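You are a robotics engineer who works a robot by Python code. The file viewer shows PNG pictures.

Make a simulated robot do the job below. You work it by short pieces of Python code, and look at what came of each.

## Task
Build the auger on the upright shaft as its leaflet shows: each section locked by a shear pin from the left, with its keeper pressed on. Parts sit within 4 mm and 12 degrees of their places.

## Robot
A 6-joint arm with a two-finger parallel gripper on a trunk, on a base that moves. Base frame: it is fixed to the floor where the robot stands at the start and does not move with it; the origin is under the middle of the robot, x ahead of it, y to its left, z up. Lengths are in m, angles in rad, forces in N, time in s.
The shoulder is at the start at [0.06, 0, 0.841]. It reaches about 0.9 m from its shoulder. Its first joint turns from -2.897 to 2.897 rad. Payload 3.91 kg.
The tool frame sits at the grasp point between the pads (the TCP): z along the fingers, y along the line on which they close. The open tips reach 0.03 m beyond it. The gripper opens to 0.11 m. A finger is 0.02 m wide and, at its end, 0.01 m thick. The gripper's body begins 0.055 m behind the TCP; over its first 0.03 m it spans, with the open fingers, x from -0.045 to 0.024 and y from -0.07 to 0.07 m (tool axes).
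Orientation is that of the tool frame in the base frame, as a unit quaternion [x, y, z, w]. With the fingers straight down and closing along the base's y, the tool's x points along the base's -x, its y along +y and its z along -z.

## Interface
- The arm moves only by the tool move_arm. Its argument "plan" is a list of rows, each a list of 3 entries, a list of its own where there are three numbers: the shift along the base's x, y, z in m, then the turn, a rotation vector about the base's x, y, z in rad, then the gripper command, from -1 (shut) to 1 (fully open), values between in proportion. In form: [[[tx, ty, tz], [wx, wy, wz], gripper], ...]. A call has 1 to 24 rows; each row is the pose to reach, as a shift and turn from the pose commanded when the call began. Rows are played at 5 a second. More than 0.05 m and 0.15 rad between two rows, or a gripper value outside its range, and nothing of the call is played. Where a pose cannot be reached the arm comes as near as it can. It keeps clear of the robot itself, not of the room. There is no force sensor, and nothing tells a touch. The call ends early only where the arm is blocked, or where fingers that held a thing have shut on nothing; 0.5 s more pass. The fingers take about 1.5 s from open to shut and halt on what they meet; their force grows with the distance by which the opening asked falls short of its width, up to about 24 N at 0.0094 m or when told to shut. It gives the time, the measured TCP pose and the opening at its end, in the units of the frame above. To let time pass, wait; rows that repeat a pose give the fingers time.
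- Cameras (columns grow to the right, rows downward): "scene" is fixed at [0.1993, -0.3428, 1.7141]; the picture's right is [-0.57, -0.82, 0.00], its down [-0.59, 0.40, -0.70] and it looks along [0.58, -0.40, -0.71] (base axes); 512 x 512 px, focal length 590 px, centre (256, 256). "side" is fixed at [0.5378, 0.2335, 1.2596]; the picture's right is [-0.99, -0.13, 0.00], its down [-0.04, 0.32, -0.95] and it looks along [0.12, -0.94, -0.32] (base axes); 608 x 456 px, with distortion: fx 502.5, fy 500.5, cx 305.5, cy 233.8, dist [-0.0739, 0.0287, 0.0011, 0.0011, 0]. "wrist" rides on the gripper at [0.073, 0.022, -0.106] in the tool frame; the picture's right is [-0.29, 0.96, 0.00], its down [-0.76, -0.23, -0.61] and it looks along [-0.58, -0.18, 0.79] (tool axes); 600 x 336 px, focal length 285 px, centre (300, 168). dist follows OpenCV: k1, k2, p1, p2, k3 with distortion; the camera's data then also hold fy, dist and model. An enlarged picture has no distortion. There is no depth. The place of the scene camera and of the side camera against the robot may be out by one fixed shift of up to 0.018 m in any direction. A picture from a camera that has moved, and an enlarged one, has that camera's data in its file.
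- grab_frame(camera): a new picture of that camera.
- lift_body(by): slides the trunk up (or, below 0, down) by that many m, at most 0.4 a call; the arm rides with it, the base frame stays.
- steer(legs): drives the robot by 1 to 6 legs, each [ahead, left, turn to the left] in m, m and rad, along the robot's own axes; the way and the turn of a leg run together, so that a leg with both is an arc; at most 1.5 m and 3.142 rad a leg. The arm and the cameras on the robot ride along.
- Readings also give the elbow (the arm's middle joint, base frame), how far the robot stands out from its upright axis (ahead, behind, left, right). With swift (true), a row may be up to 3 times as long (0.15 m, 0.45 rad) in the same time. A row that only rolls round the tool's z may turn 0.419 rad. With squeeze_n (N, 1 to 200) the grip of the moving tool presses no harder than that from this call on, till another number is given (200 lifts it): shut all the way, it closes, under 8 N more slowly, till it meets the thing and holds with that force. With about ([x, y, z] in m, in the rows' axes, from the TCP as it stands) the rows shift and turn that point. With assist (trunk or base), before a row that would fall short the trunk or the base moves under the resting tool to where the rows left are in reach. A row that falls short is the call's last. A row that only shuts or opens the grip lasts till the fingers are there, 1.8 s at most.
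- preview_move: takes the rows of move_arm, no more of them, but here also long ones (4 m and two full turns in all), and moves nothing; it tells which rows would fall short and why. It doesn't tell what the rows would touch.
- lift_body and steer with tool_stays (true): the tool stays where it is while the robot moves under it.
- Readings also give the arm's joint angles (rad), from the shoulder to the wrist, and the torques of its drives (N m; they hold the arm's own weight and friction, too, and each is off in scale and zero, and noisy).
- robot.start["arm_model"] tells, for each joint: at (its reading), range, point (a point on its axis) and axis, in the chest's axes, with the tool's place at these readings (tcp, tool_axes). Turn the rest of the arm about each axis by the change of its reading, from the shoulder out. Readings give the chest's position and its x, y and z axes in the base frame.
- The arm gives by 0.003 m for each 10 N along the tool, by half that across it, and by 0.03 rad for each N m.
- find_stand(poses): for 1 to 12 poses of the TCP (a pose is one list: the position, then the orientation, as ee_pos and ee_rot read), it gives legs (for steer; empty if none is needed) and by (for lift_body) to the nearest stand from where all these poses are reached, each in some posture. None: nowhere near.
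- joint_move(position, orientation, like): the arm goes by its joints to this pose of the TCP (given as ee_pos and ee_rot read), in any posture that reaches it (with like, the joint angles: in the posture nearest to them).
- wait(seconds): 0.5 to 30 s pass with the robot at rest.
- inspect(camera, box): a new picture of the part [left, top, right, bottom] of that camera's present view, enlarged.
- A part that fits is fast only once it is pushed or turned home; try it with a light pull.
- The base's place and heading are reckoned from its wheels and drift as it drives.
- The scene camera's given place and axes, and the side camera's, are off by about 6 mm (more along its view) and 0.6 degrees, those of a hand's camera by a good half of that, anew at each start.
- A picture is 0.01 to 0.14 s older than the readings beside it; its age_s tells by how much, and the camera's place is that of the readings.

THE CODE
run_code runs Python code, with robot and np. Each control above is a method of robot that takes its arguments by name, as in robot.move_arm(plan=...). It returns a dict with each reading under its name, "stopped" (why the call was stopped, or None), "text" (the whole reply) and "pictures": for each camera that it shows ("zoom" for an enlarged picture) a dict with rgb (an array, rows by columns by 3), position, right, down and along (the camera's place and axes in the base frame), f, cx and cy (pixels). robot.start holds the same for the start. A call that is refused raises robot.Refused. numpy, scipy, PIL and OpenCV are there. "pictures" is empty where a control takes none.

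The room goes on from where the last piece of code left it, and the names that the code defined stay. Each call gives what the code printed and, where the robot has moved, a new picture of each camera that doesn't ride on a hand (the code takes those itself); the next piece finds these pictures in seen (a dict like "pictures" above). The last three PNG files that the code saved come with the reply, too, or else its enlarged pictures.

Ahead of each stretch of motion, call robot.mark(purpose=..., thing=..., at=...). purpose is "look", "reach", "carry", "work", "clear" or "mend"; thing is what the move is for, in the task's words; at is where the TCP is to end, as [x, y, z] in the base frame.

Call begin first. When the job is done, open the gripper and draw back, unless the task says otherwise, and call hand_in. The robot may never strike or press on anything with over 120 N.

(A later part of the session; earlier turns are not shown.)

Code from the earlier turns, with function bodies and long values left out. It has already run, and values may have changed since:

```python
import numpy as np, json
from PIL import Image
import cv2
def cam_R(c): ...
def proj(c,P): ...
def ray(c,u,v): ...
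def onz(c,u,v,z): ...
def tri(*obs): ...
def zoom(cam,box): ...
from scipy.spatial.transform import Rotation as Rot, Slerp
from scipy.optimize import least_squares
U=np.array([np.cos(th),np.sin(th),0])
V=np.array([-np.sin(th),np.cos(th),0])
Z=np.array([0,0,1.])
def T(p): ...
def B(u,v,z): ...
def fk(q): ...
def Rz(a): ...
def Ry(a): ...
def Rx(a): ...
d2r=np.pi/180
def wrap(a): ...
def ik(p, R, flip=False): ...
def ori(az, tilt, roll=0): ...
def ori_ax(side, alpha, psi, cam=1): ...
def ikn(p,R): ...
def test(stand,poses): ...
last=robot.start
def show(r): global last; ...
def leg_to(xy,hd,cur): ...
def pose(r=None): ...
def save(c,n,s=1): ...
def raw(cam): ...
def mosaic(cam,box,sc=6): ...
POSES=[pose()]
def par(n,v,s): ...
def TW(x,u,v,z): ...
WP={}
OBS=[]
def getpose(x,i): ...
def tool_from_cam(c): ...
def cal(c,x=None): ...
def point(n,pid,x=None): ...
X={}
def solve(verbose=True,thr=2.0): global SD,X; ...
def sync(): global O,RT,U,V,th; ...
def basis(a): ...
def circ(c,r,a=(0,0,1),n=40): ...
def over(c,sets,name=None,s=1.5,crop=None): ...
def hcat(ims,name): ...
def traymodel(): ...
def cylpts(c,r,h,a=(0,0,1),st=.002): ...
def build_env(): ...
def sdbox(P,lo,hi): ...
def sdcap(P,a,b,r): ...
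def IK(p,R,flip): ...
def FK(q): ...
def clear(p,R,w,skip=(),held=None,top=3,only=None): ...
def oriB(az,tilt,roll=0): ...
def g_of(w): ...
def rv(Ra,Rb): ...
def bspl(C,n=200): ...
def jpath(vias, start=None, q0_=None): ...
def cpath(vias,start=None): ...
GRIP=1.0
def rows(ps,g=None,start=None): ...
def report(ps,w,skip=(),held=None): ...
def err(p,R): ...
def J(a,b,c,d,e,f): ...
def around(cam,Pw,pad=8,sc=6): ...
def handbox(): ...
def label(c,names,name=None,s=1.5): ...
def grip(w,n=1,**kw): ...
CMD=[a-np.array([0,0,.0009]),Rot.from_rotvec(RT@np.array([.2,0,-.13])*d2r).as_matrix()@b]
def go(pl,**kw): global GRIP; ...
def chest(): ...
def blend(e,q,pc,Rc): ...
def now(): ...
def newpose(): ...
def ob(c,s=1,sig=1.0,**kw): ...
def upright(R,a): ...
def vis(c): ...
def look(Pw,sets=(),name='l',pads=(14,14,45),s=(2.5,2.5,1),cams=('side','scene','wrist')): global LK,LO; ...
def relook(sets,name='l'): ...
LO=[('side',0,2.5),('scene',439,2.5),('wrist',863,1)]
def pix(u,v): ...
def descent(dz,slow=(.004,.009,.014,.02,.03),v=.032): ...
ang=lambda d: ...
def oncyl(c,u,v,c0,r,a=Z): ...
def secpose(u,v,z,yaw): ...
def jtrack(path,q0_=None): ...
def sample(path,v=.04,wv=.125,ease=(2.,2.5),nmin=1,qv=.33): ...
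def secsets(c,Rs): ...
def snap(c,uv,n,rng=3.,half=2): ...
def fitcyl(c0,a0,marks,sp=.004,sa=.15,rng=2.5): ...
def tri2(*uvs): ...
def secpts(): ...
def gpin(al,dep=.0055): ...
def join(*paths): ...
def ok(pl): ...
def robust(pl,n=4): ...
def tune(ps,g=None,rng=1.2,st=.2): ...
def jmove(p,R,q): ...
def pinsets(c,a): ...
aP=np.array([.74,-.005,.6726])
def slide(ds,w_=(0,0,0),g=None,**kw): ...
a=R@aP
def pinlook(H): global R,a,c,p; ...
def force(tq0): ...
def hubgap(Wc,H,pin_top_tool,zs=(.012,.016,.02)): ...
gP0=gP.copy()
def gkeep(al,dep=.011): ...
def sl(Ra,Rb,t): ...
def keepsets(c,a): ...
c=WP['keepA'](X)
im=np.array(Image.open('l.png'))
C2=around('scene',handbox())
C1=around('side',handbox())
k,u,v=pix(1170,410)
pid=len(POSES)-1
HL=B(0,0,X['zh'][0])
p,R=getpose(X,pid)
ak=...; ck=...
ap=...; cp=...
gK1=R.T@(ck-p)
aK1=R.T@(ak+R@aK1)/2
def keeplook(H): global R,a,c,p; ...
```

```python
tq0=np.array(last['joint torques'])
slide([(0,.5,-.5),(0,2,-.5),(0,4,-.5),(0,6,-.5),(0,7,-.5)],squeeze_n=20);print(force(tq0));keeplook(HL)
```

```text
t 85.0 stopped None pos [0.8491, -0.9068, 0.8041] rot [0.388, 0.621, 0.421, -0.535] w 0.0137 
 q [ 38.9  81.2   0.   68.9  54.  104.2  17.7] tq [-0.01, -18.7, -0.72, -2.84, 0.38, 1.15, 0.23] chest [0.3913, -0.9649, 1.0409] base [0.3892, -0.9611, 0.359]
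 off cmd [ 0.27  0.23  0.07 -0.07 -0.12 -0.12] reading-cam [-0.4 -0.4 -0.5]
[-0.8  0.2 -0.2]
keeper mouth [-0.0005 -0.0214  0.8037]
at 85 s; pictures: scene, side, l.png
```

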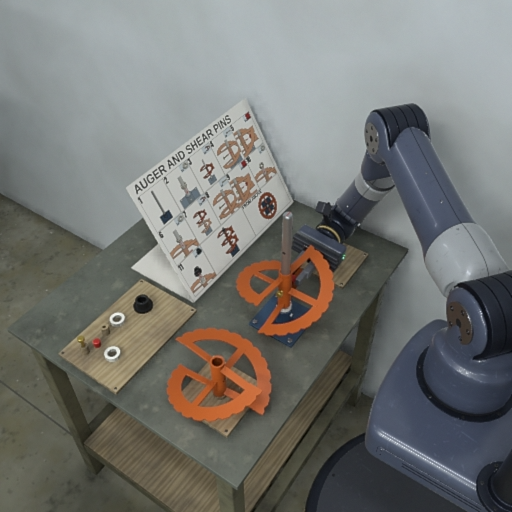

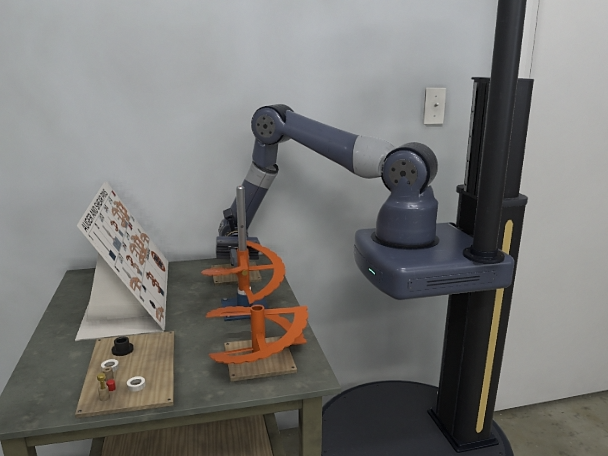

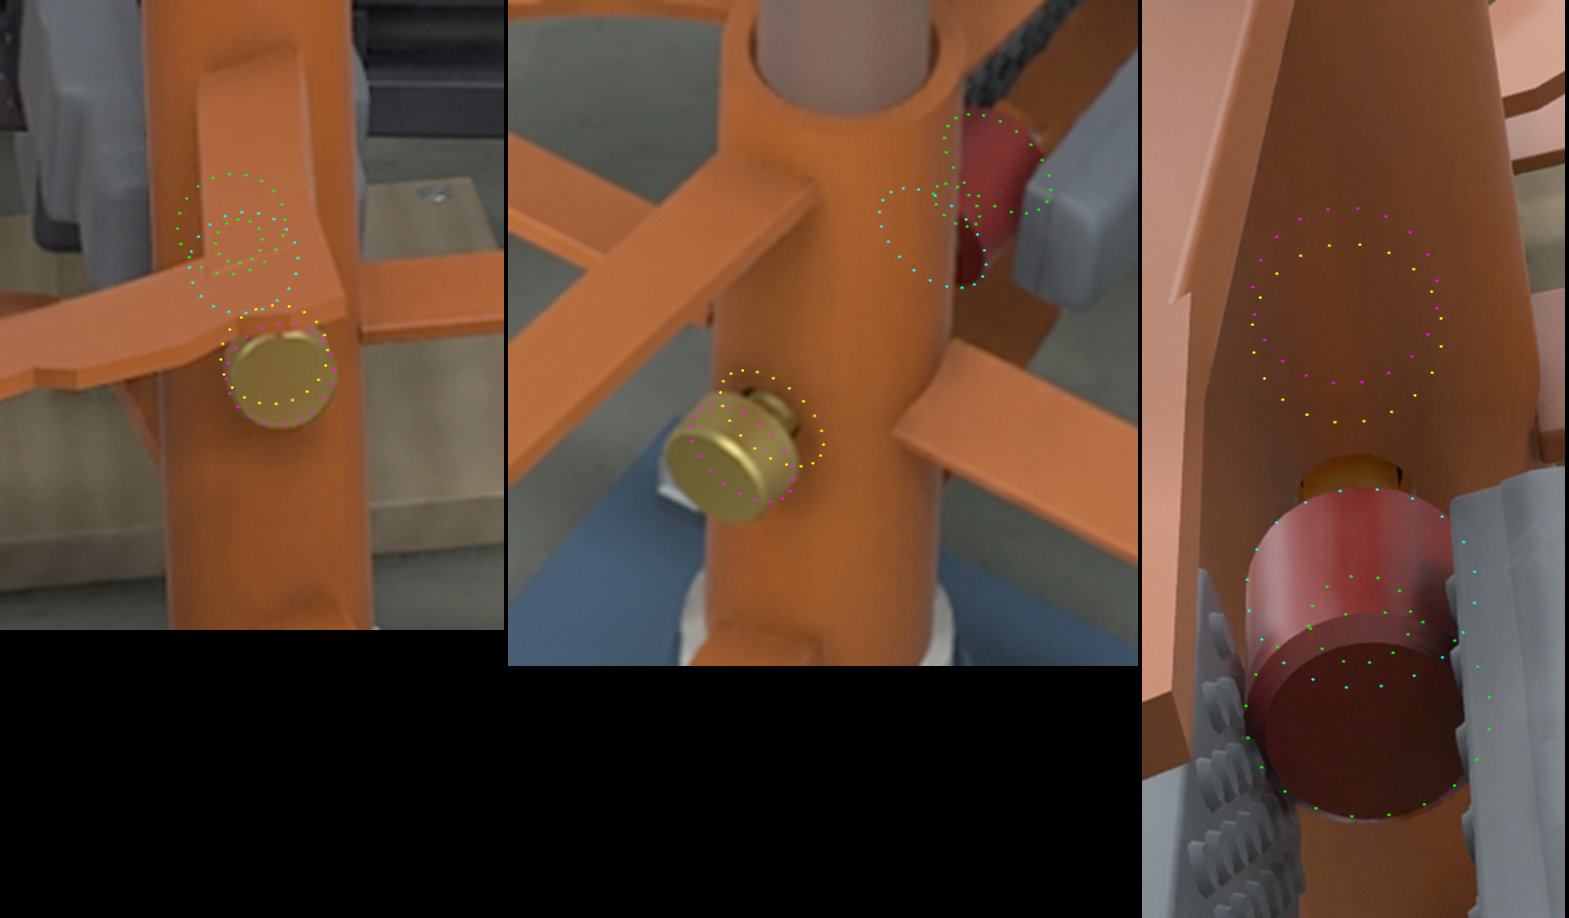

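```python
def autofit(c0,a0,spec,sp=.002,sa=.02,rngs=(5,2,1.5)):
    # spec: list of (cam,r,h,test) ; test(uv_rel) selects outline points by direction from the circle's centre in the picture
    for rg in rngs:
        marks=[]
        for cam,r,h,angs in spec:
            x,s=[(l[1],l[2]) for l in LO if l[0]==cam][0];cc=cal(LK[cam]);P=proj(cc,circ(c0+h*a0,r,a0,72));d=P-proj(cc,c0+h*a0)[0];an=np.degrees(np.arctan2(-d[:,1],d[:,0]))
            marks.append(((r,h),[tuple((P[np.argmin(np.abs((an-t+180)%360-180))]+.5)*s-.5+[x,0]) for t in angs]))
        import io,contextlib
        with contextlib.redirect_stdout(io.StringIO()) as f_: c0,a0=fitcyl(c0,a0,marks,sp,sa,rg)
    print(f_.getvalue());return c0,a0
cp2,ap2=fitcyl(cp+.0047*V,ap,[((.007,.0006),[(225,375),(240,414),(280,429),(320,415),(337,378),(666,460),(690,505),(738,524)]),((.007,.007),[(725,392),(775,420),(798,465)])],sp=.003,sa=.02,rng=1.5)
ck,ak=fitcyl(c,a,[((.0072,None),[(1247,620),(1247,670),(1005,250)]),((.0072,.015),[(1362,488),(1300,507),(1430,508),(965,284),(980,277)]),((.0072,.001),[(1368,614),(1300,635),(1430,630),(990,108),(1025,128)])],sp=.001,sa=.005,rng=1.5)
print('mouth',T(ck+.015*ak),'tip',T(cp2+.048*ap2))
```

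```text
res [-0.9  0.5  0.1  0.7  0.4  1.  -2.6 -0.4  0.3 -0.3 -0.4] sd [0.27 0.35 0.4  1.11 1.15]
centre [-0.0004  0.0256  0.8062] axis [-0.0035 -1.     -0.0029]
res [ 0.3  0.3  0.7 -1.5  0.2 -1.9  1.3  0.1 -0.   1.4  1.1  1.   0.1] sd [0.11 0.19 0.13 0.27 0.36]
centre [-0.0006 -0.037   0.8039] axis [0.0009 0.9999 0.0149]
mouth [-0.0006 -0.022   0.8041] tip [-0.0006 -0.0224  0.8061]
at 85 s; pictures: none, as the robot has not moved
```

```python
robot.mark(purpose='mend',thing='first shear pin',at=(p-.004*V).tolist())
slide([(0,-1,.2),(0,-2.5,.4),(0,-3.5,.4)]);print(force(tq0));keeplook(HL)
```

```text
t 85.9 stopped None pos [0.8498, -0.9107, 0.8052] rot [0.389, 0.62, 0.421, -0.536] w 0.0137 
 q [ 39.3  81.1   0.   68.8  53.7 104.5  17.8] tq [0.01, -18.61, -0.61, -2.87, 0.38, 1.3, 0.2] chest [0.3913, -0.965, 1.0408] base [0.3892, -0.9611, 0.359]
 off cmd [-0.71  0.23  0.97 -0.06 -0.08 -0.14] reading-cam [-0.1 -0.8 -0.7]
[-1.   0.2 -0.2]
keeper mouth [-0.0015 -0.0249  0.805 ]
at 86 s; pictures: scene, side, l.png
```

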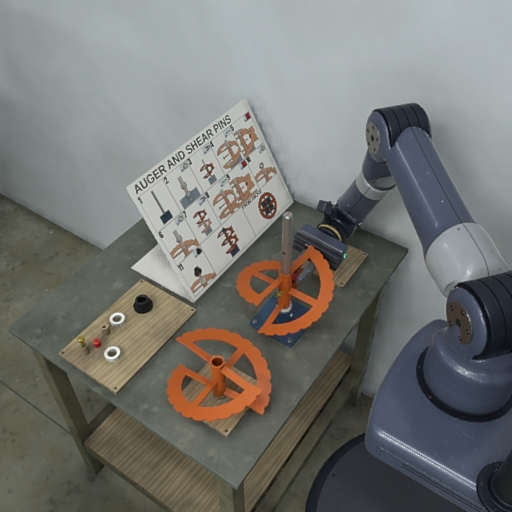

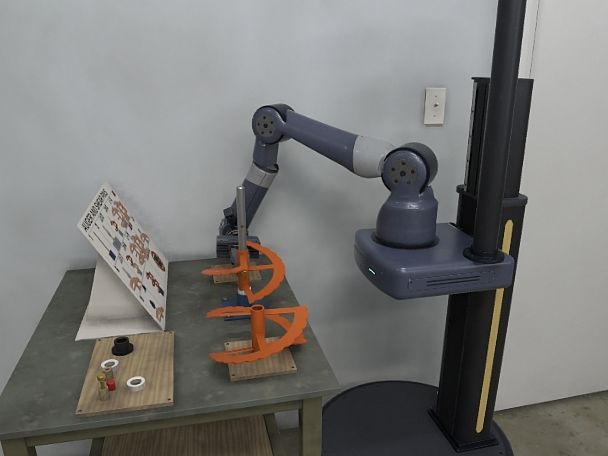

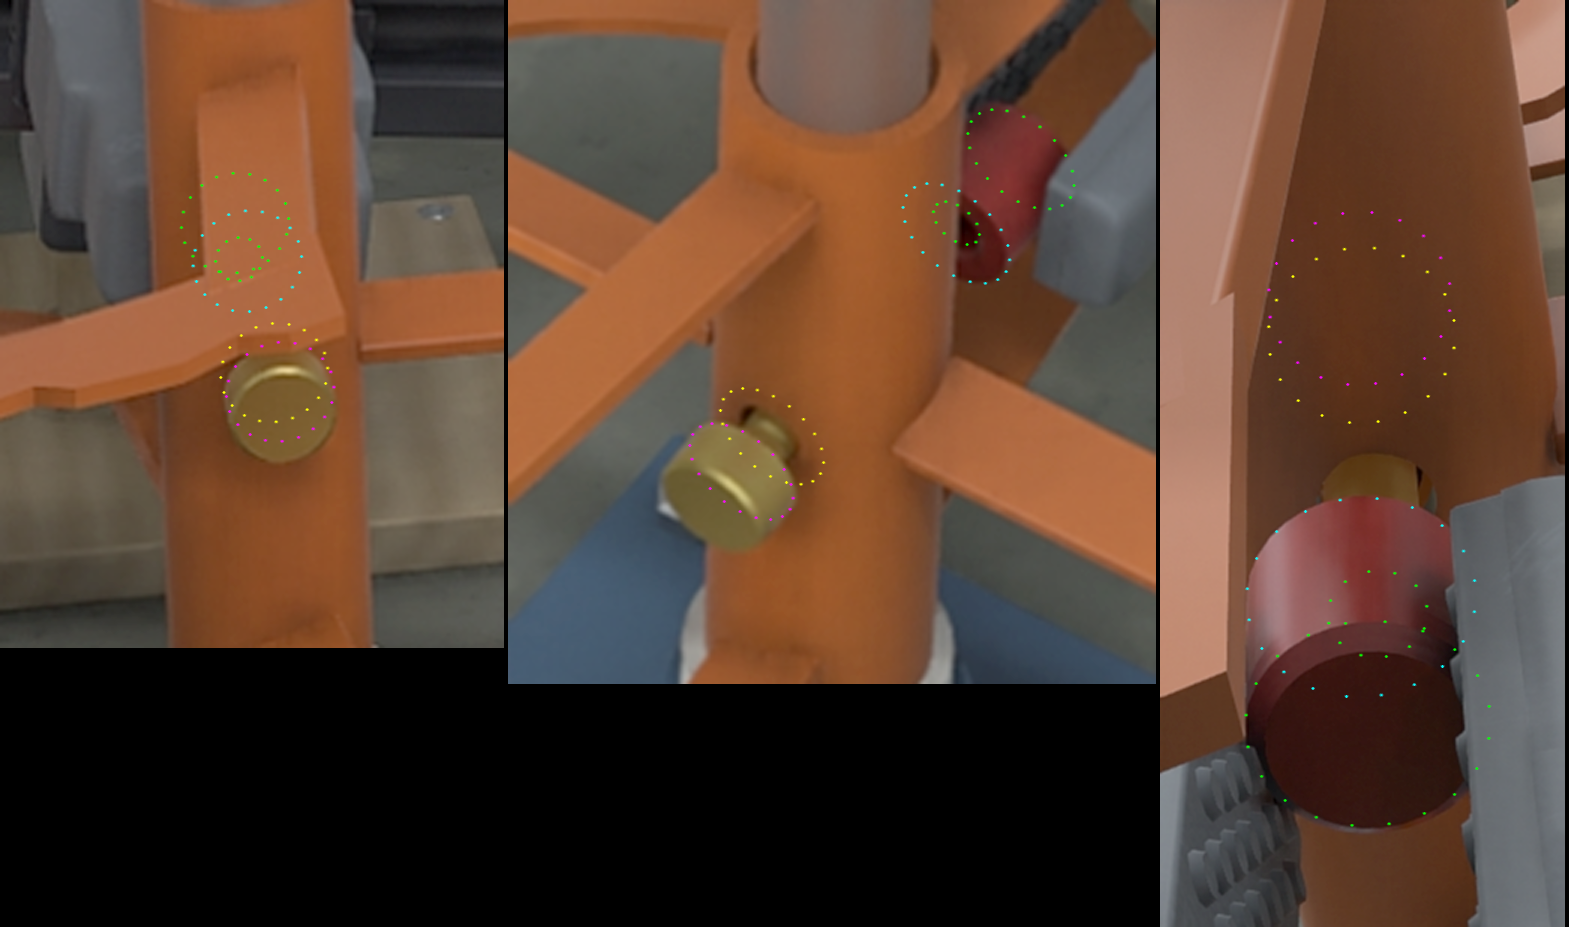

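```python
cp3,ap3=fitcyl(cp+.0055*V,ap,[((.007,.0006),[(227,412),(243,450),(280,462),(318,447),(335,412),(663,485),(690,535),(738,551)]),((.007,.007),[(722,423),(770,445),(795,495)]),((.00315,None),[(1418,485),(1419,495)])],sp=.003,sa=.02,rng=1.5)
ck,ak=fitcyl(c,a,[((.0072,None),[(1247,630),(1247,680),(1028,243)]),((.0072,.015),[(1362,497),(1300,516),(1430,517),(975,281),(998,275)]),((.0072,.001),[(1368,622),(1300,644),(1430,639),(1010,108),(1045,125)])],sp=.001,sa=.005,rng=1.5)
print('mouth',T(ck+.015*ak),'tip',T(cp3+.048*ap3))
Wp=[o[0] for o in OBS if o[1]=='hubL' and o[0]['name']=='wrist'][0];p_,R_=getpose(X,Wp['pid']);c_=p_+R_@gP0;a_=R_@aP
uv=proj(cal(Wp),c_+.047*a_)[0]
i1=over(Wp,[circ(c_+.0465*a_,.00315,a_,16),circ(c_+.049*a_,.0019,a_,12)],None,7,[uv[0]-50,uv[1]-50,uv[0]+50,uv[1]+50])
Cs=[o[0] for o in OBS if o[1]=='ro+-' and o[0]['name']=='scene'][-1];p_,R_=getpose(X,Cs['pid']);c_=p_+R_@gK1;a_=R_@aK1;uv=proj(cal(Cs),c_+.015*a_)[0]
i2=over(Cs,[circ(c_+.015*a_,.0044,a_,16),circ(c_+.014*a_,.0034,a_,12),circ(c_+.015*a_,.0072,a_,16)],None,10,[uv[0]-35,uv[1]-35,uv[0]+35,uv[1]+35])
hcat([i1,(255*(i2/255.)**.6).astype(np.uint8)],'o1')
```

```text
res [-0.6  0.5 -0.6  0.8  0.  -0.4  0.1  0.2  0.7  0.1 -0.8 -0.1  0. ] sd [0.26 0.32 0.39 0.38 1.08]
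centre [-0.0002  0.0259  0.8043] axis [-0.008  -0.9999  0.0075]
res [ 0.6  0.3 -1.4 -1.3  0.2 -1.7  1.8  0.6  0.1  1.3  1.   0.8  0.2] sd [0.11 0.19 0.13 0.27 0.37]
centre [-0.0015 -0.0404  0.8052] axis [0.0013 0.9999 0.016 ]
mouth [-0.0015 -0.0254  0.8054] tip [-0.0006 -0.0221  0.8047]
at 86 s; pictures: o1.png
```

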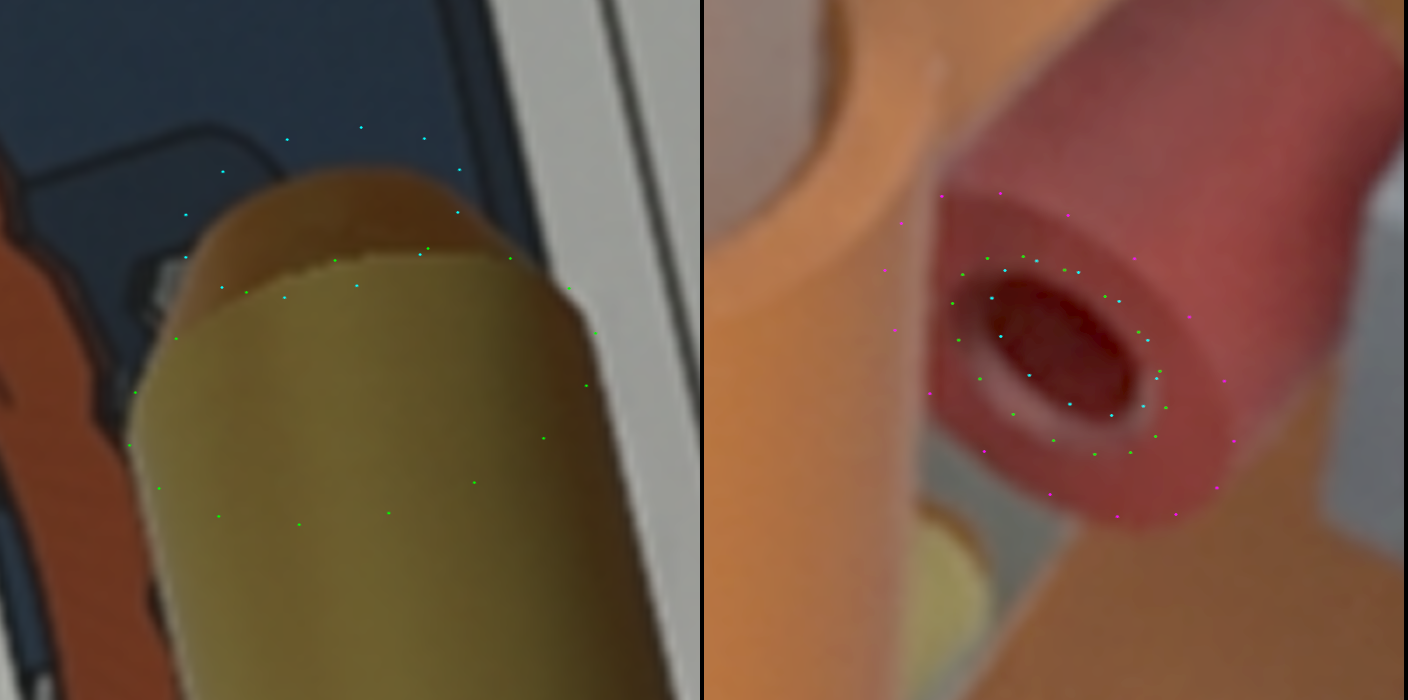

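```python
robot.mark(purpose='work',thing='first keeper',at=(p+.010*V).tolist())
slide([(0,1.5,-.3),(0,3,-.3),(0,3.8,-.3),(-.8,4.4,-.3),(-1.8,5,-.3),(-2.8,5.6,-.3)]);print(force(tq0));cp0=cp;cp,ap=cp3,ap3;keeplook(HL)
def measure(cp_=None):
    global cpn,apn,ck,ak
    best=None;cc=cal(LK['scene']);im=LK['scene']['rgb'].astype(float);yel=(im[...,1]>.68*im[...,0])&(im[...,2]<.62*im[...,1])
    cp_=cp if cp_ is None else cp_
    for t in np.arange(-.012,.012,.0003):
        uv=proj(cc,np.vstack([circ(cp_+t*V+h*ap,.0066,ap,24) for h in(.0005,.0065)])).round().astype(int);sc=yel[np.clip(uv[:,1],0,im.shape[0]-1),np.clip(uv[:,0],0,im.shape[1]-1)].sum()
        if best is None or sc>best[0]: best=(sc,t)
    cpn,apn=autofit(cp_+best[1]*V,ap,[('side',.007,.0006,[180,225,270,315,0]),('scene',.007,.0006,[180,225,270]),('scene',.007,.007,[85,10])],sa=.03)
    ck,ak=autofit(c,a,[('wrist',.0072,.015,[60,90,120,150]),('wrist',.0072,.001,[60,90,120]),('scene',.0072,.001,[45,70])],sp=.0005,sa=.005,rngs=(3,1.5))
    print('mouth',T(ck+.015*ak),'tip',T(cpn+.0485*apn),'engaged mm',((ck+.015*ak)-(cpn+.0485*apn))@V*1000)
measure()
```

```text
t 87.5 stopped None pos [0.8453, -0.9068, 0.8043] rot [0.389, 0.62, 0.421, -0.536] w 0.0137 
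 q [ 39.   80.9   0.   69.9  53.7 103.9  17.1] tq [0.06, -18.17, -0.65, -2.99, 0.39, 1.27, 0.22] chest [0.3913, -0.9649, 1.0408] base [0.3892, -0.9611, 0.359]
 off cmd [-0.51 -0.17  0.02 -0.1  -0.16 -0.09] reading-cam [-0.4 -0.8 -0.3]
[-1.   0.1 -1.1]
keeper mouth [-0.0041 -0.0197  0.8037]
res [-0.4  0.5 -0.8  0.4 -0.4  0.1 -0.1 -0.4 -1.1  0.3] sd [0.27 0.33 0.43 1.59 1.57]
centre [-0.      0.0293  0.8041] axis [-0.0229 -0.9997 -0.0003]

res [-0.3 -0.6  0.   0.   0.4  0.1  0.2  0.   0.2] sd [0.13 0.18 0.12 0.27 0.23]
centre [-0.0039 -0.0357  0.8041] axis [-0.0005  0.9998  0.0194]

mouth [-0.0039 -0.0207  0.8044] tip [-0.0011 -0.0192  0.8041] engaged mm -1.4737161677051034
at 88 s; pictures: scene, side, l.png
```

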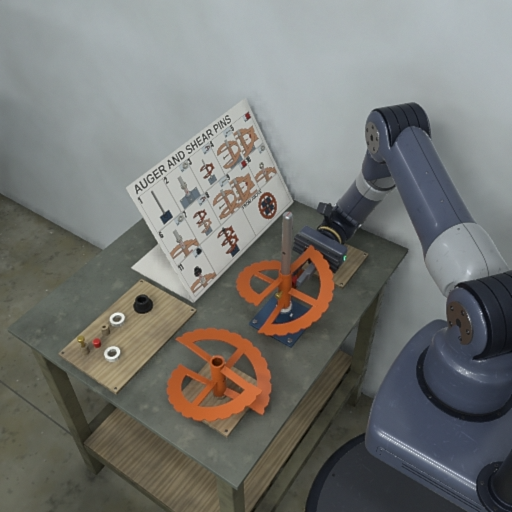

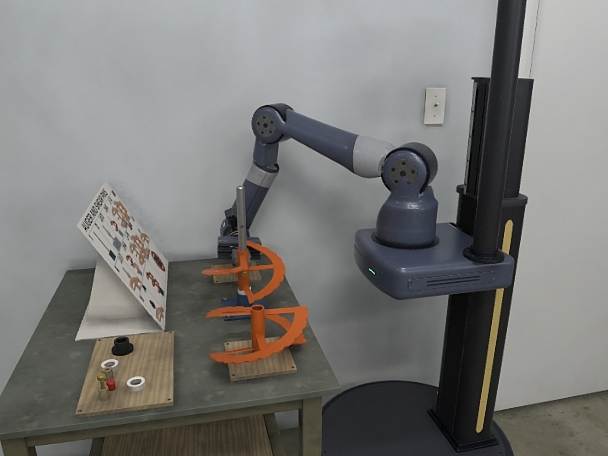

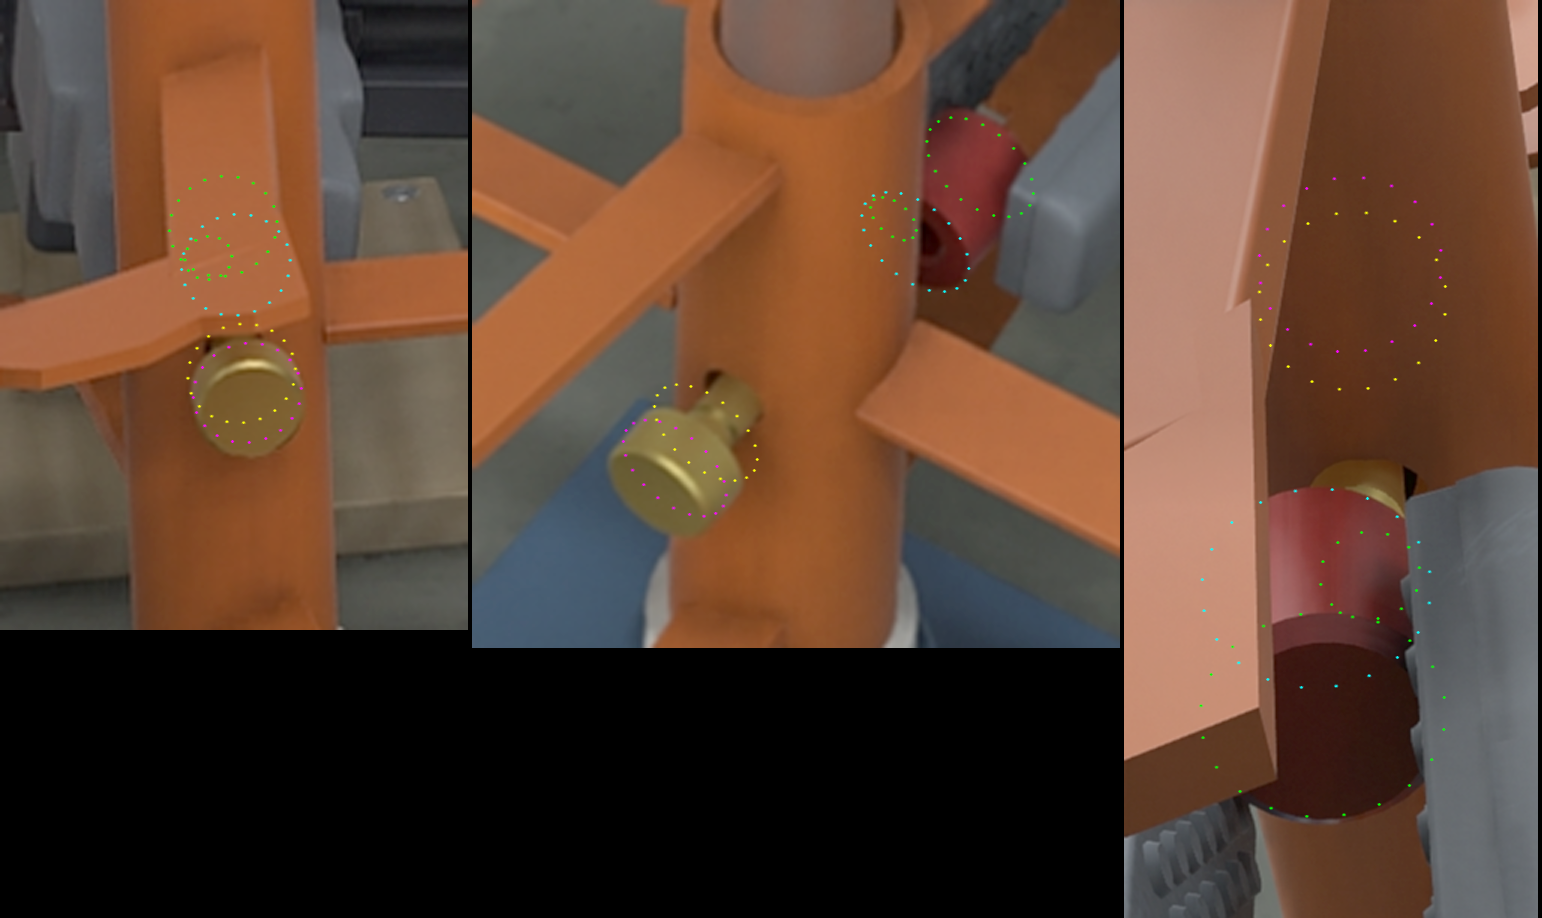

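```python
REF={'scene':C2,'side':C1};REFP=getpose(X,C2['pid'])
def match(ref,uv,cur,uv0,h=14,sr=14):
    g=lambda c:cv2.GaussianBlur(cv2.cvtColor(c['rgb'],cv2.COLOR_RGB2GRAY).astype(np.float32),(0,0),.8)
    hx,hy=(h,h) if np.isscalar(h) else h
    t=cv2.getRectSubPix(g(ref),(2*hx+1,2*hy+1),tuple(map(float,uv)));G_=g(cur);w=cv2.getRectSubPix(G_,(2*(hx+sr)+1,2*(hy+sr)+1),tuple(map(float,np.round(uv0))))
    m_=cv2.matchTemplate(w,t,cv2.TM_CCOEFF_NORMED);y,x=np.unravel_index(m_[1:-1,1:-1].argmax(),(2*sr-1,2*sr-1));x+=1;y+=1
    yy,xx=np.mgrid[-1:2,-1:2];A=np.c_[np.ones(9),xx.ravel(),yy.ravel(),xx.ravel()**2,(xx*yy).ravel(),yy.ravel()**2];k=np.linalg.lstsq(A,m_[y-1:y+2,x-1:x+2].ravel(),rcond=None)[0]
    d=np.linalg.solve([[2*k[3],k[4]],[k[4],2*k[5]]],-k[1:3]);return np.round(uv0)+[x-sr,y-sr]+d,m_[y,x]
def track(names={'scene':['ro++','ri++','ri+-','ro+-'],'side':['ro++','ri++','ro+-']}):
    pid=len(POSES)-1;p,R=POSES[pid];M=[]
    for cam,ns in names.items():
        cur=around(cam,[point(n,pid) for n in ns],10);ref=REF[cam]
        for n in ns:
            uv,sc=match(ref,proj(cal(ref),point(n,ref['pid']))[0],cur,proj(cal(cur),point(n,pid))[0])
            if sc>.7: M.append((cal(cur),point(n,pid),uv))
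    so=least_squares(lambda d:np.concatenate([proj(cc,P+d)[0]-uv for cc,P,uv in M]+[d/.003]),np.zeros(3),x_scale=.001,loss='soft_l1',f_scale=.5)
    print('tracked',len(M),'shift',RT.T@so.x*1000,'rms',np.sqrt((so.fun**2).mean()).round(2));POSES[pid]=(p+so.x,R);return POSES[pid]
p,R=track()
for Lk,rk in((.015,.0072),(.0155,.0072),(.016,.0072),(.0155,.00735)):
    ck,ak=fitcyl(p+R@gK1,R@aK1,[((rk,None),[(985,262)]),((rk,Lk),[(1328,488),(1280,497),(1385,508),(940,292),(962,283)]),((rk,.001),[(1328,613),(1285,622),(1385,626),(965,110),(1000,123),(1020,146)])],sp=.001,sa=.005,rng=1.5);print(Lk,rk,T(ck+Lk*ak),R.T@(ck-p))
cp4,ap4=fitcyl(cpn,-V,[((.007,.0006),[(194,405),(210,444),(247,457),(286,442),(303,405),(609,470),(635,518),(685,535)]),((.007,.007),[(668,408),(742,478)]),((.00315,None),[(1403,480),(748,432)]),((.00315,.0465),[(1352,481),(1375,479),(1393,488)])],sp=.003,sa=.05,rng=1.5);print(T(cp4+.0485*ap4))
relook(pinsets(cp4,ap4))
```

```text
tracked 6 shift [ 0.285  -0.672   0.1864] rms 0.36
res [ 1.4 -1.6 -0.2 -0.8  1.9  1.2  0.6  1.   0.2  0.7  0.9  0.4] sd [0.14 0.18 0.12 0.27 0.32]
centre [-0.0037 -0.0356  0.8039] axis [-0.0006  0.9999  0.0127]
0.015 0.0072 [-0.0037 -0.0206  0.8041] [0.0007 0.     0.0219]
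res [ 1.3 -0.7  0.7 -0.   1.   0.8 -0.1  0.3 -0.4  0.6  0.8  0.3] sd [0.08 0.16 0.11 0.27 0.24]
centre [-0.0037 -0.0357  0.8039] axis [-0.0021  1.      0.0047]
0.0155 0.0072 [-0.0037 -0.0202  0.804 ] [0.0006 0.     0.0218]
res [ 1.1  0.2  1.5  0.5  0.2  0.4 -0.7 -0.3 -0.9  0.5  0.6  0. ] sd [0.14 0.16 0.11 0.29 0.35]
centre [-0.0037 -0.0359  0.8039] axis [-0.0034  1.     -0.0046]
0.016 0.0072 [-0.0037 -0.0199  0.8038] [0.0006 0.     0.0217]
res [ 0.7 -0.7  0.7  0.3  0.5  0.2 -0.2  0.2 -0.2  0.4  0.6 -0. ] sd [0.13 0.16 0.11 0.27 0.23]
centre [-0.0037 -0.0358  0.8038] axis [-0.0017  1.      0.0045]
0.0155 0.00735 [-0.0037 -0.0203  0.8038] [ 0.0005 -0.      0.0218]
res [-1.   0.2 -0.4  0.8  0.4  0.6 -0.3 -0.1  0.5 -0.3 -1.   0.4 -1.2  0.8  0.4] sd [0.25 0.3  0.39 0.31 0.65]
centre [-0.0003  0.0294  0.8039] axis [-0.0046 -0.999   0.0445]
[-0.0005 -0.019   0.8061]
at 88 s; pictures: l.png
```

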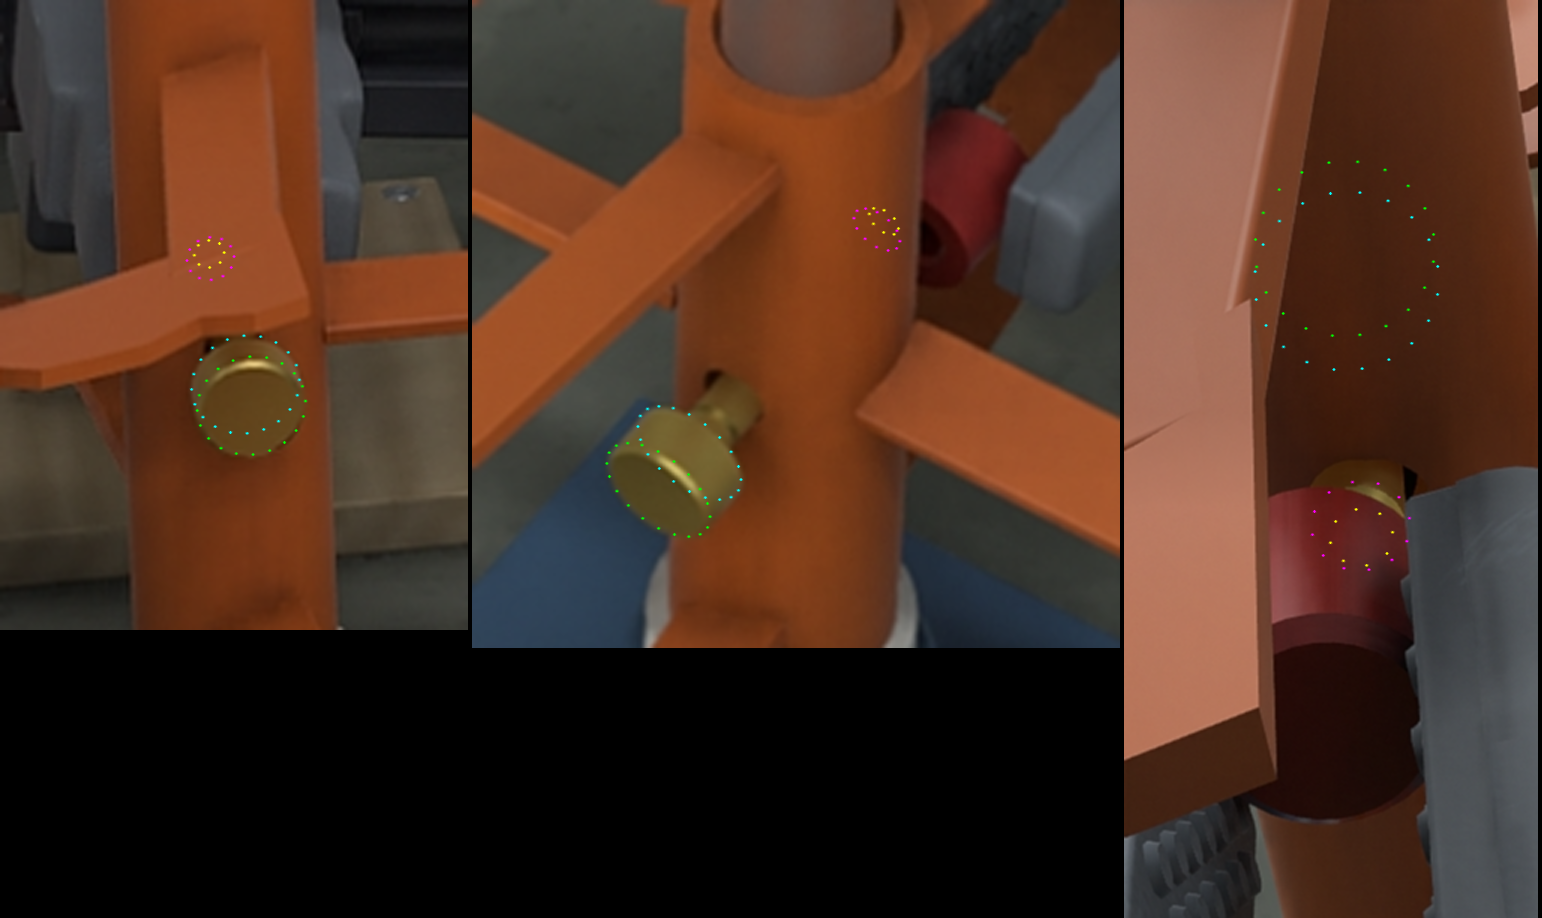

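```python
LKp=.0157;gK1=np.array([.00055,0,.0218]);aK1=R.T@(RT@np.array([-.002,1,.001]))
def keepsets(c,a): return [circ(c+.001*a,.00735,a,20),circ(c+LKp*a,.00735,a,20)]
def mouth(): p,R=POSES[-1];return p+R@(gK1+LKp*aK1)
def fine(d,deg=(0,0,0),n=4,hold=1,**kw):
    # smooth small move of the keeper's mouth, table axes, mm and degrees
    s=list(.5-.5*np.cos(np.pi*np.arange(1,n+1)/n))+[1]*hold;off=CMD[1]@(gK1+LKp*aK1);pl=[]
    for t in s:
        w_=RT@np.array(deg)*d2r*t;pl.append([(RT@np.array(d)*t/1000+off-Rot.from_rotvec(w_).apply(off)).tolist(),w_.tolist(),GRIP])
    go(pl,**kw);newpose();track();print('mouth',T(mouth())*1000)
robot.mark(purpose='mend',thing='first keeper',at=(p+RT@[.0032,.006,.002]).tolist())
fine((2.9,-.3,1.9),(-1.5,0,0))
```

```text
t 88.6 stopped None pos [0.8507, -0.9062, 0.8069] rot [0.392, 0.627, 0.415, -0.53] w 0.0137 
 q [ 38.7  80.1   0.   69.7  53.6 103.1  17.8] tq [-0.3, -18.77, -0.64, -3.33, 0.41, 1.14, 0.19] chest [0.3913, -0.9649, 1.0408] base [0.3892, -0.9611, 0.359]
 off cmd [ 1.57 -0.93 -0.29  0.04 -0.16 -0.06] reading-cam [-0.1 -1.1 -0.3]
tracked 7 shift [-0.395  -0.2838 -0.1959] rms 0.72
mouth [  0.5703 -20.7409 805.1106]
at 89 s; pictures: scene, side, 562_zoom.png, 563_zoom.png
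```

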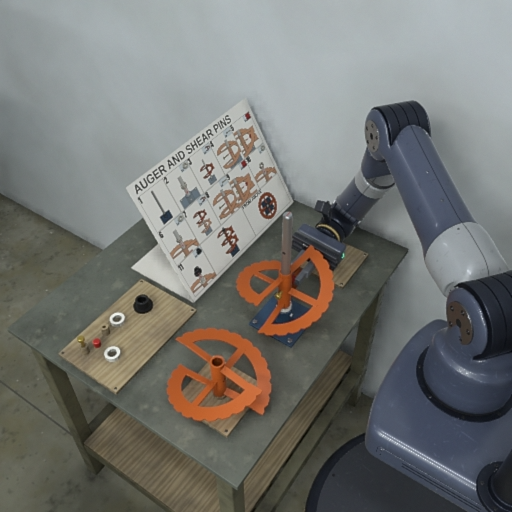

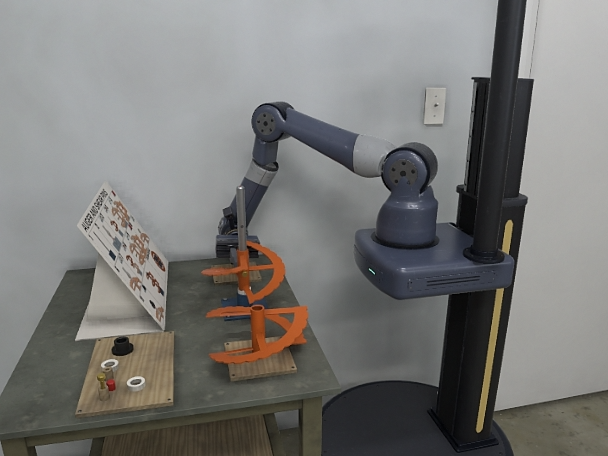

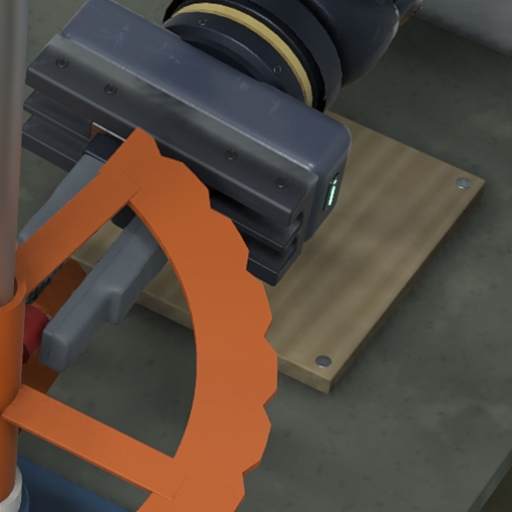

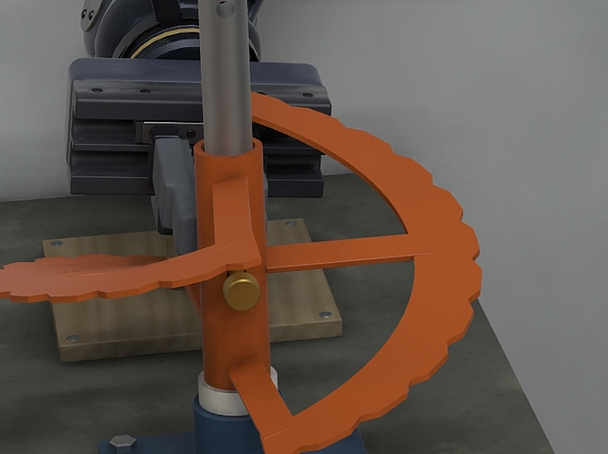

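```python
cp,ap=cp4,ap4
def state(H):
    global p,R,c,a,cp,ap
    p,R=POSES[-1];c=p+R@gK1;a=R@aK1
    look([c,H+.04*V],[],s=(3,3,1.5),pads=(12,8,22))
    best=None;cc=cal(LK['scene']);im=LK['scene']['rgb'].astype(float);yel=(im[...,1]>.68*im[...,0])&(im[...,2]<.62*im[...,1]);c0=H-.0006*Z-.0003*U
    for t in np.arange(.018,.042,.0003):
        uv=proj(cc,np.vstack([circ(c0+(t-h)*V,.0066,V,24) for h in(.0005,.0065)])).round().astype(int);sc=yel[np.clip(uv[:,1],0,im.shape[0]-1),np.clip(uv[:,0],0,im.shape[1]-1)].sum()
        if best is None or sc>best[0]: best=(sc,t)
    cp,ap=autofit(c0+best[1]*V,-V,[('side',.007,.0006,[180,225,270,315,0]),('scene',.007,.0006,[180,225,270]),('scene',.007,.007,[100,-10])],sa=.03)
    print('head',T(cp)*1000,'mouth',T(mouth())*1000,'engaged mm',round((mouth()-cp)@V*1000+48.5,2),'force',force(tq0))
    relook([]);im=np.array(Image.open('l.png'));Image.fromarray((255*(im/255.)**.75).astype(np.uint8)).save('l.png')
tq0=np.array(last['joint torques'])
fine((-.1,3.5,0),n=5);state(HL)
```

```text
t 89.9 stopped None pos [0.8477, -0.9034, 0.8085] rot [0.393, 0.627, 0.415, -0.53] w 0.0137 
 q [ 38.4  79.9   0.   70.5  53.8 102.6  17.5] tq [-0.16, -18.35, -0.69, -3.0, 0.37, 1.27, 0.26] chest [0.3913, -0.9649, 1.0408] base [0.3892, -0.9611, 0.359]
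 off cmd [ 0.4  -0.44 -0.12  0.1  -0.09 -0.11] reading-cam [-0.7 -1.4  1.1]
tracked 6 shift [-0.0545 -0.6169 -0.1385] rms 0.2
mouth [ -0.3278 -17.085  805.381 ]
res [-0.7  0.6 -0.5  0.5 -0.1  0.2 -0.  -0.   0.7 -0.3] sd [0.27 0.33 0.41 1.59 1.51]
centre [-0.0002  0.0304  0.8041] axis [-0.0169 -0.9998  0.0119]

head [ -0.212   30.3533 804.0968] mouth [ -0.3278 -17.085  805.381 ] engaged mm 1.06 force [-1.1  0.  -0.3]
at 90 s; pictures: scene, side, l.png
```

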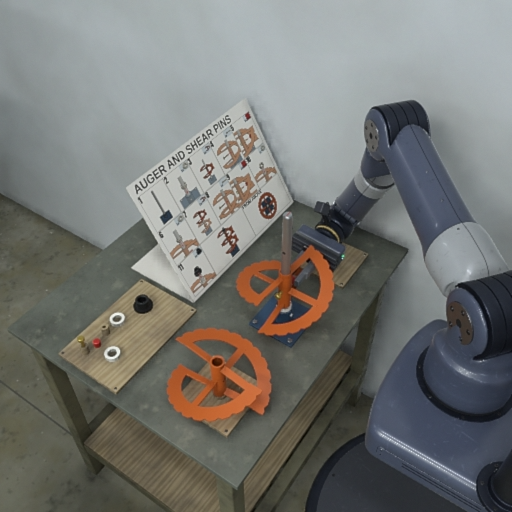

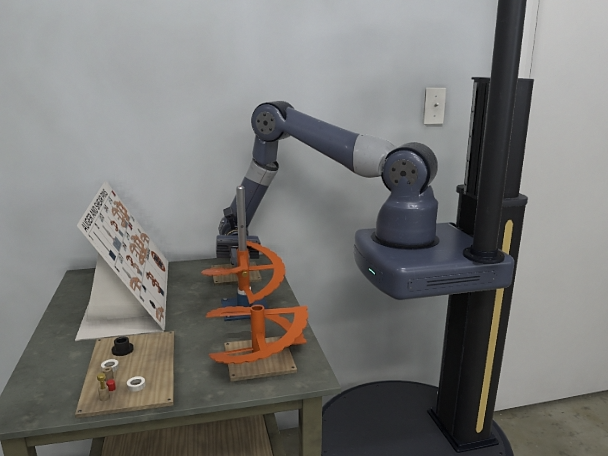

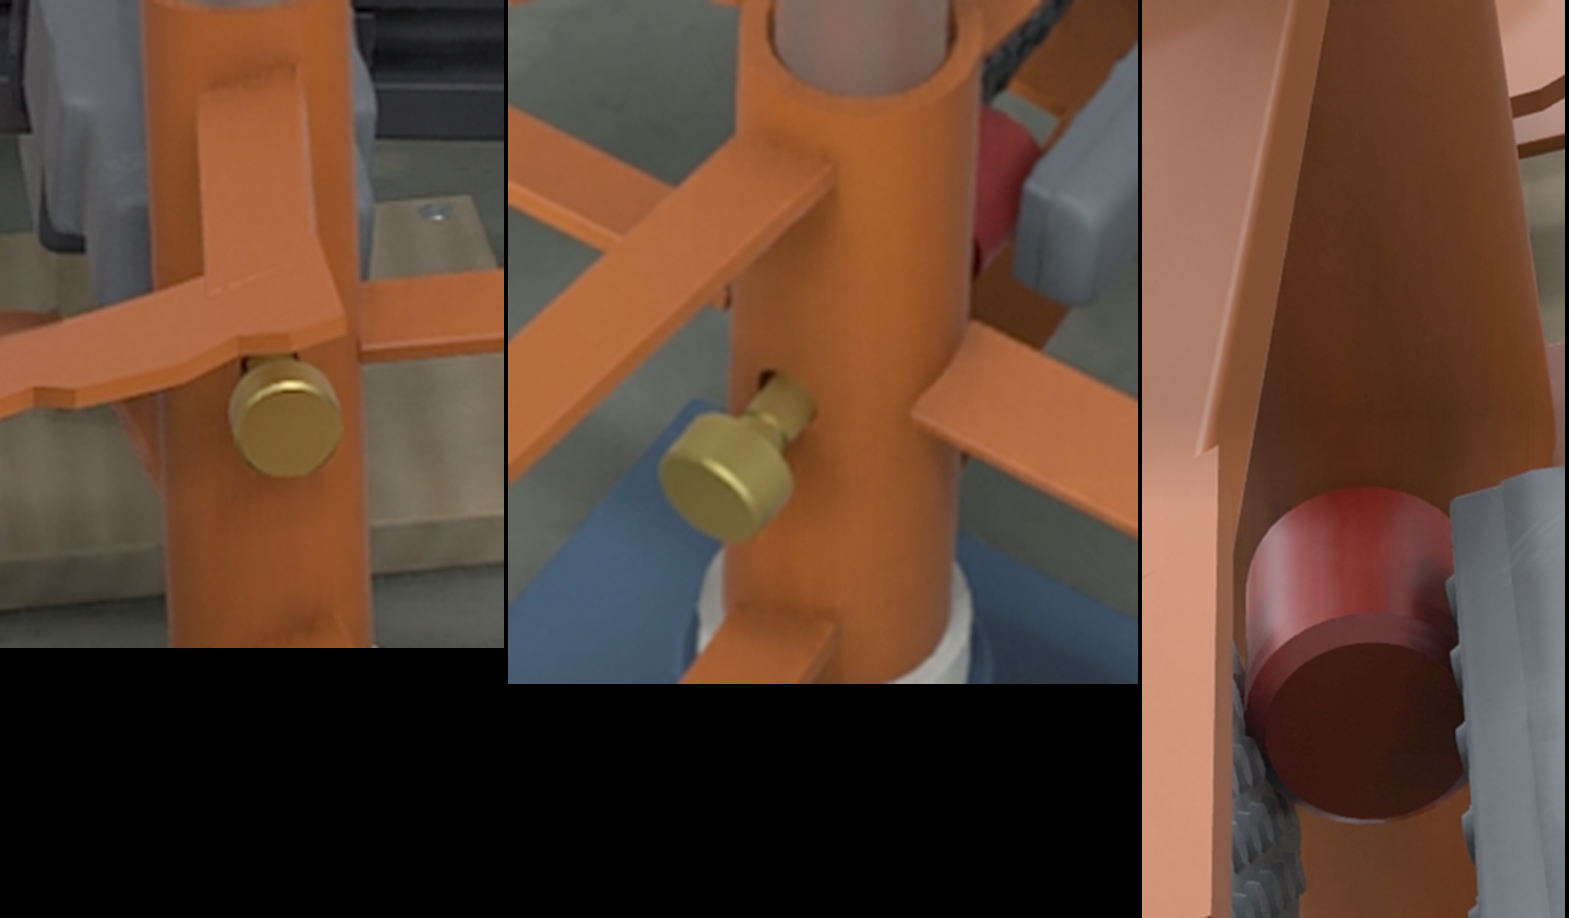

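```python
fine((3.2,.2,.2),n=4);state(HL)
```

```text
t 91.0 stopped None pos [0.8517, -0.9014, 0.8079] rot [0.392, 0.627, 0.415, -0.531] w 0.0137 
 q [ 38.1  80.    0.   69.8  54.  103.   18. ] tq [-0.38, -18.45, -0.71, -3.77, 0.87, 0.83, 0.24] chest [0.3911, -0.9651, 1.0409] base [0.3892, -0.9612, 0.359]
 off cmd [ 0.7  -0.39  0.41  0.15 -0.08  0.18] reading-cam [ 0.3 -1.2 -0.2]
tracked 6 shift [-0.3762 -0.7103 -0.4175] rms 0.17
mouth [  2.6594 -16.9255 805.8595]
res [-2.1  0.7 -0.6  0.3 -0.6 -0.2 -0.1  0.1  0.6 -0.7] sd [0.31 0.34 0.42 1.61 1.53]
centre [-0.0024  0.0307  0.8041] axis [ 0.001  -0.9999 -0.017 ]

head [ -2.3942  30.7154 804.1313] mouth [  2.6594 -16.9255 805.8595] engaged mm 0.86 force [ 1.8  0.  -1.4]
at 91 s; pictures: scene, side, l.png
```

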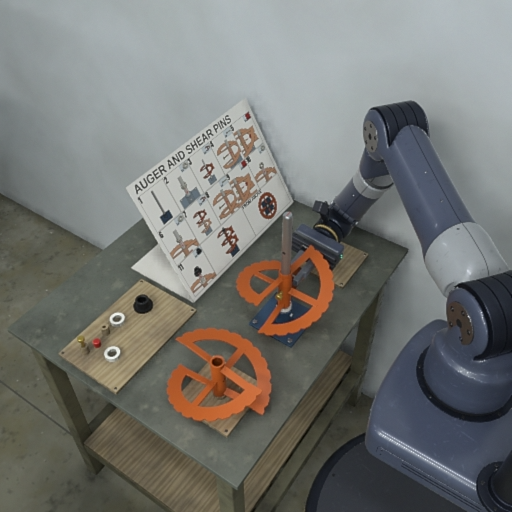

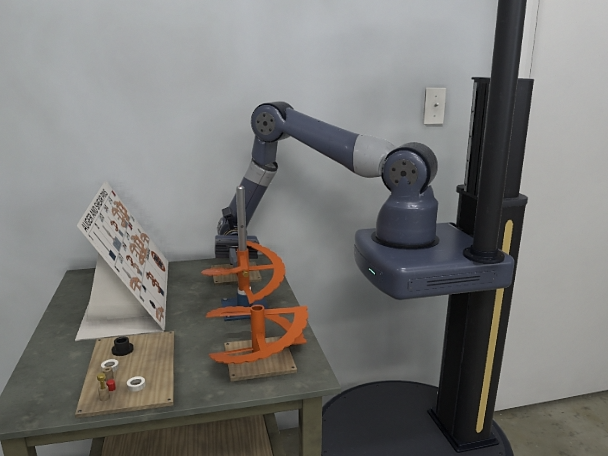

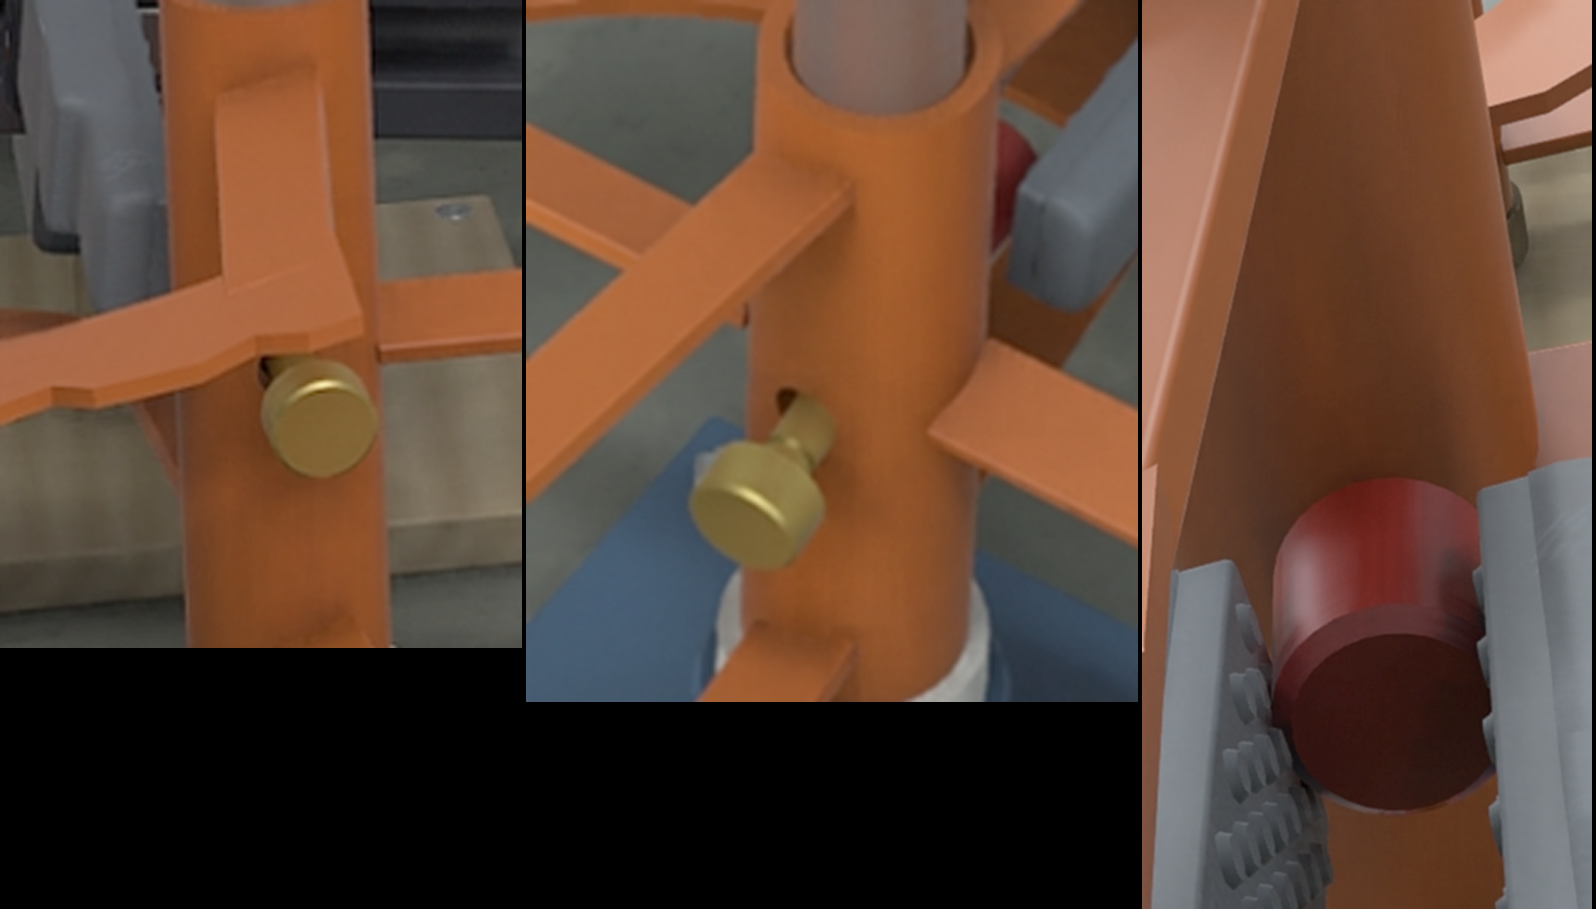

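```python
fine((-2.9,0,.1),n=4);state(HL)
```

```text
t 92.3 stopped None pos [0.8483, -0.9029, 0.8073] rot [0.392, 0.627, 0.415, -0.53] w 0.0137 
 q [ 38.4  79.7   0.   70.6  53.8 102.7  17.5] tq [0.09, -18.29, -0.69, -3.33, 0.37, 1.35, 0.29] chest [0.3913, -0.9649, 1.0408] base [0.3892, -0.9611, 0.359]
 off cmd [ 0.36 -0.47  0.49  0.05 -0.19 -0.06] reading-cam [-0.2 -1.3 -1. ]
tracked 7 shift [-0.0866 -0.0639 -0.0333] rms 0.56
mouth [ -0.1389 -16.3687 806.3578]
res [-2.   0.4 -0.4  0.3 -1.  -0.2  0.   0.2  0.7 -0.5] sd [0.31 0.33 0.4  1.61 1.53]
centre [-0.0022  0.0324  0.8039] axis [-0.004  -0.9998 -0.0172]

head [ -2.2304  32.4428 803.924 ] mouth [ -0.1389 -16.3687 806.3578] engaged mm -0.31 force [-0.9 -0.7 -0.6]
at 92 s; pictures: scene, side, l.png
```

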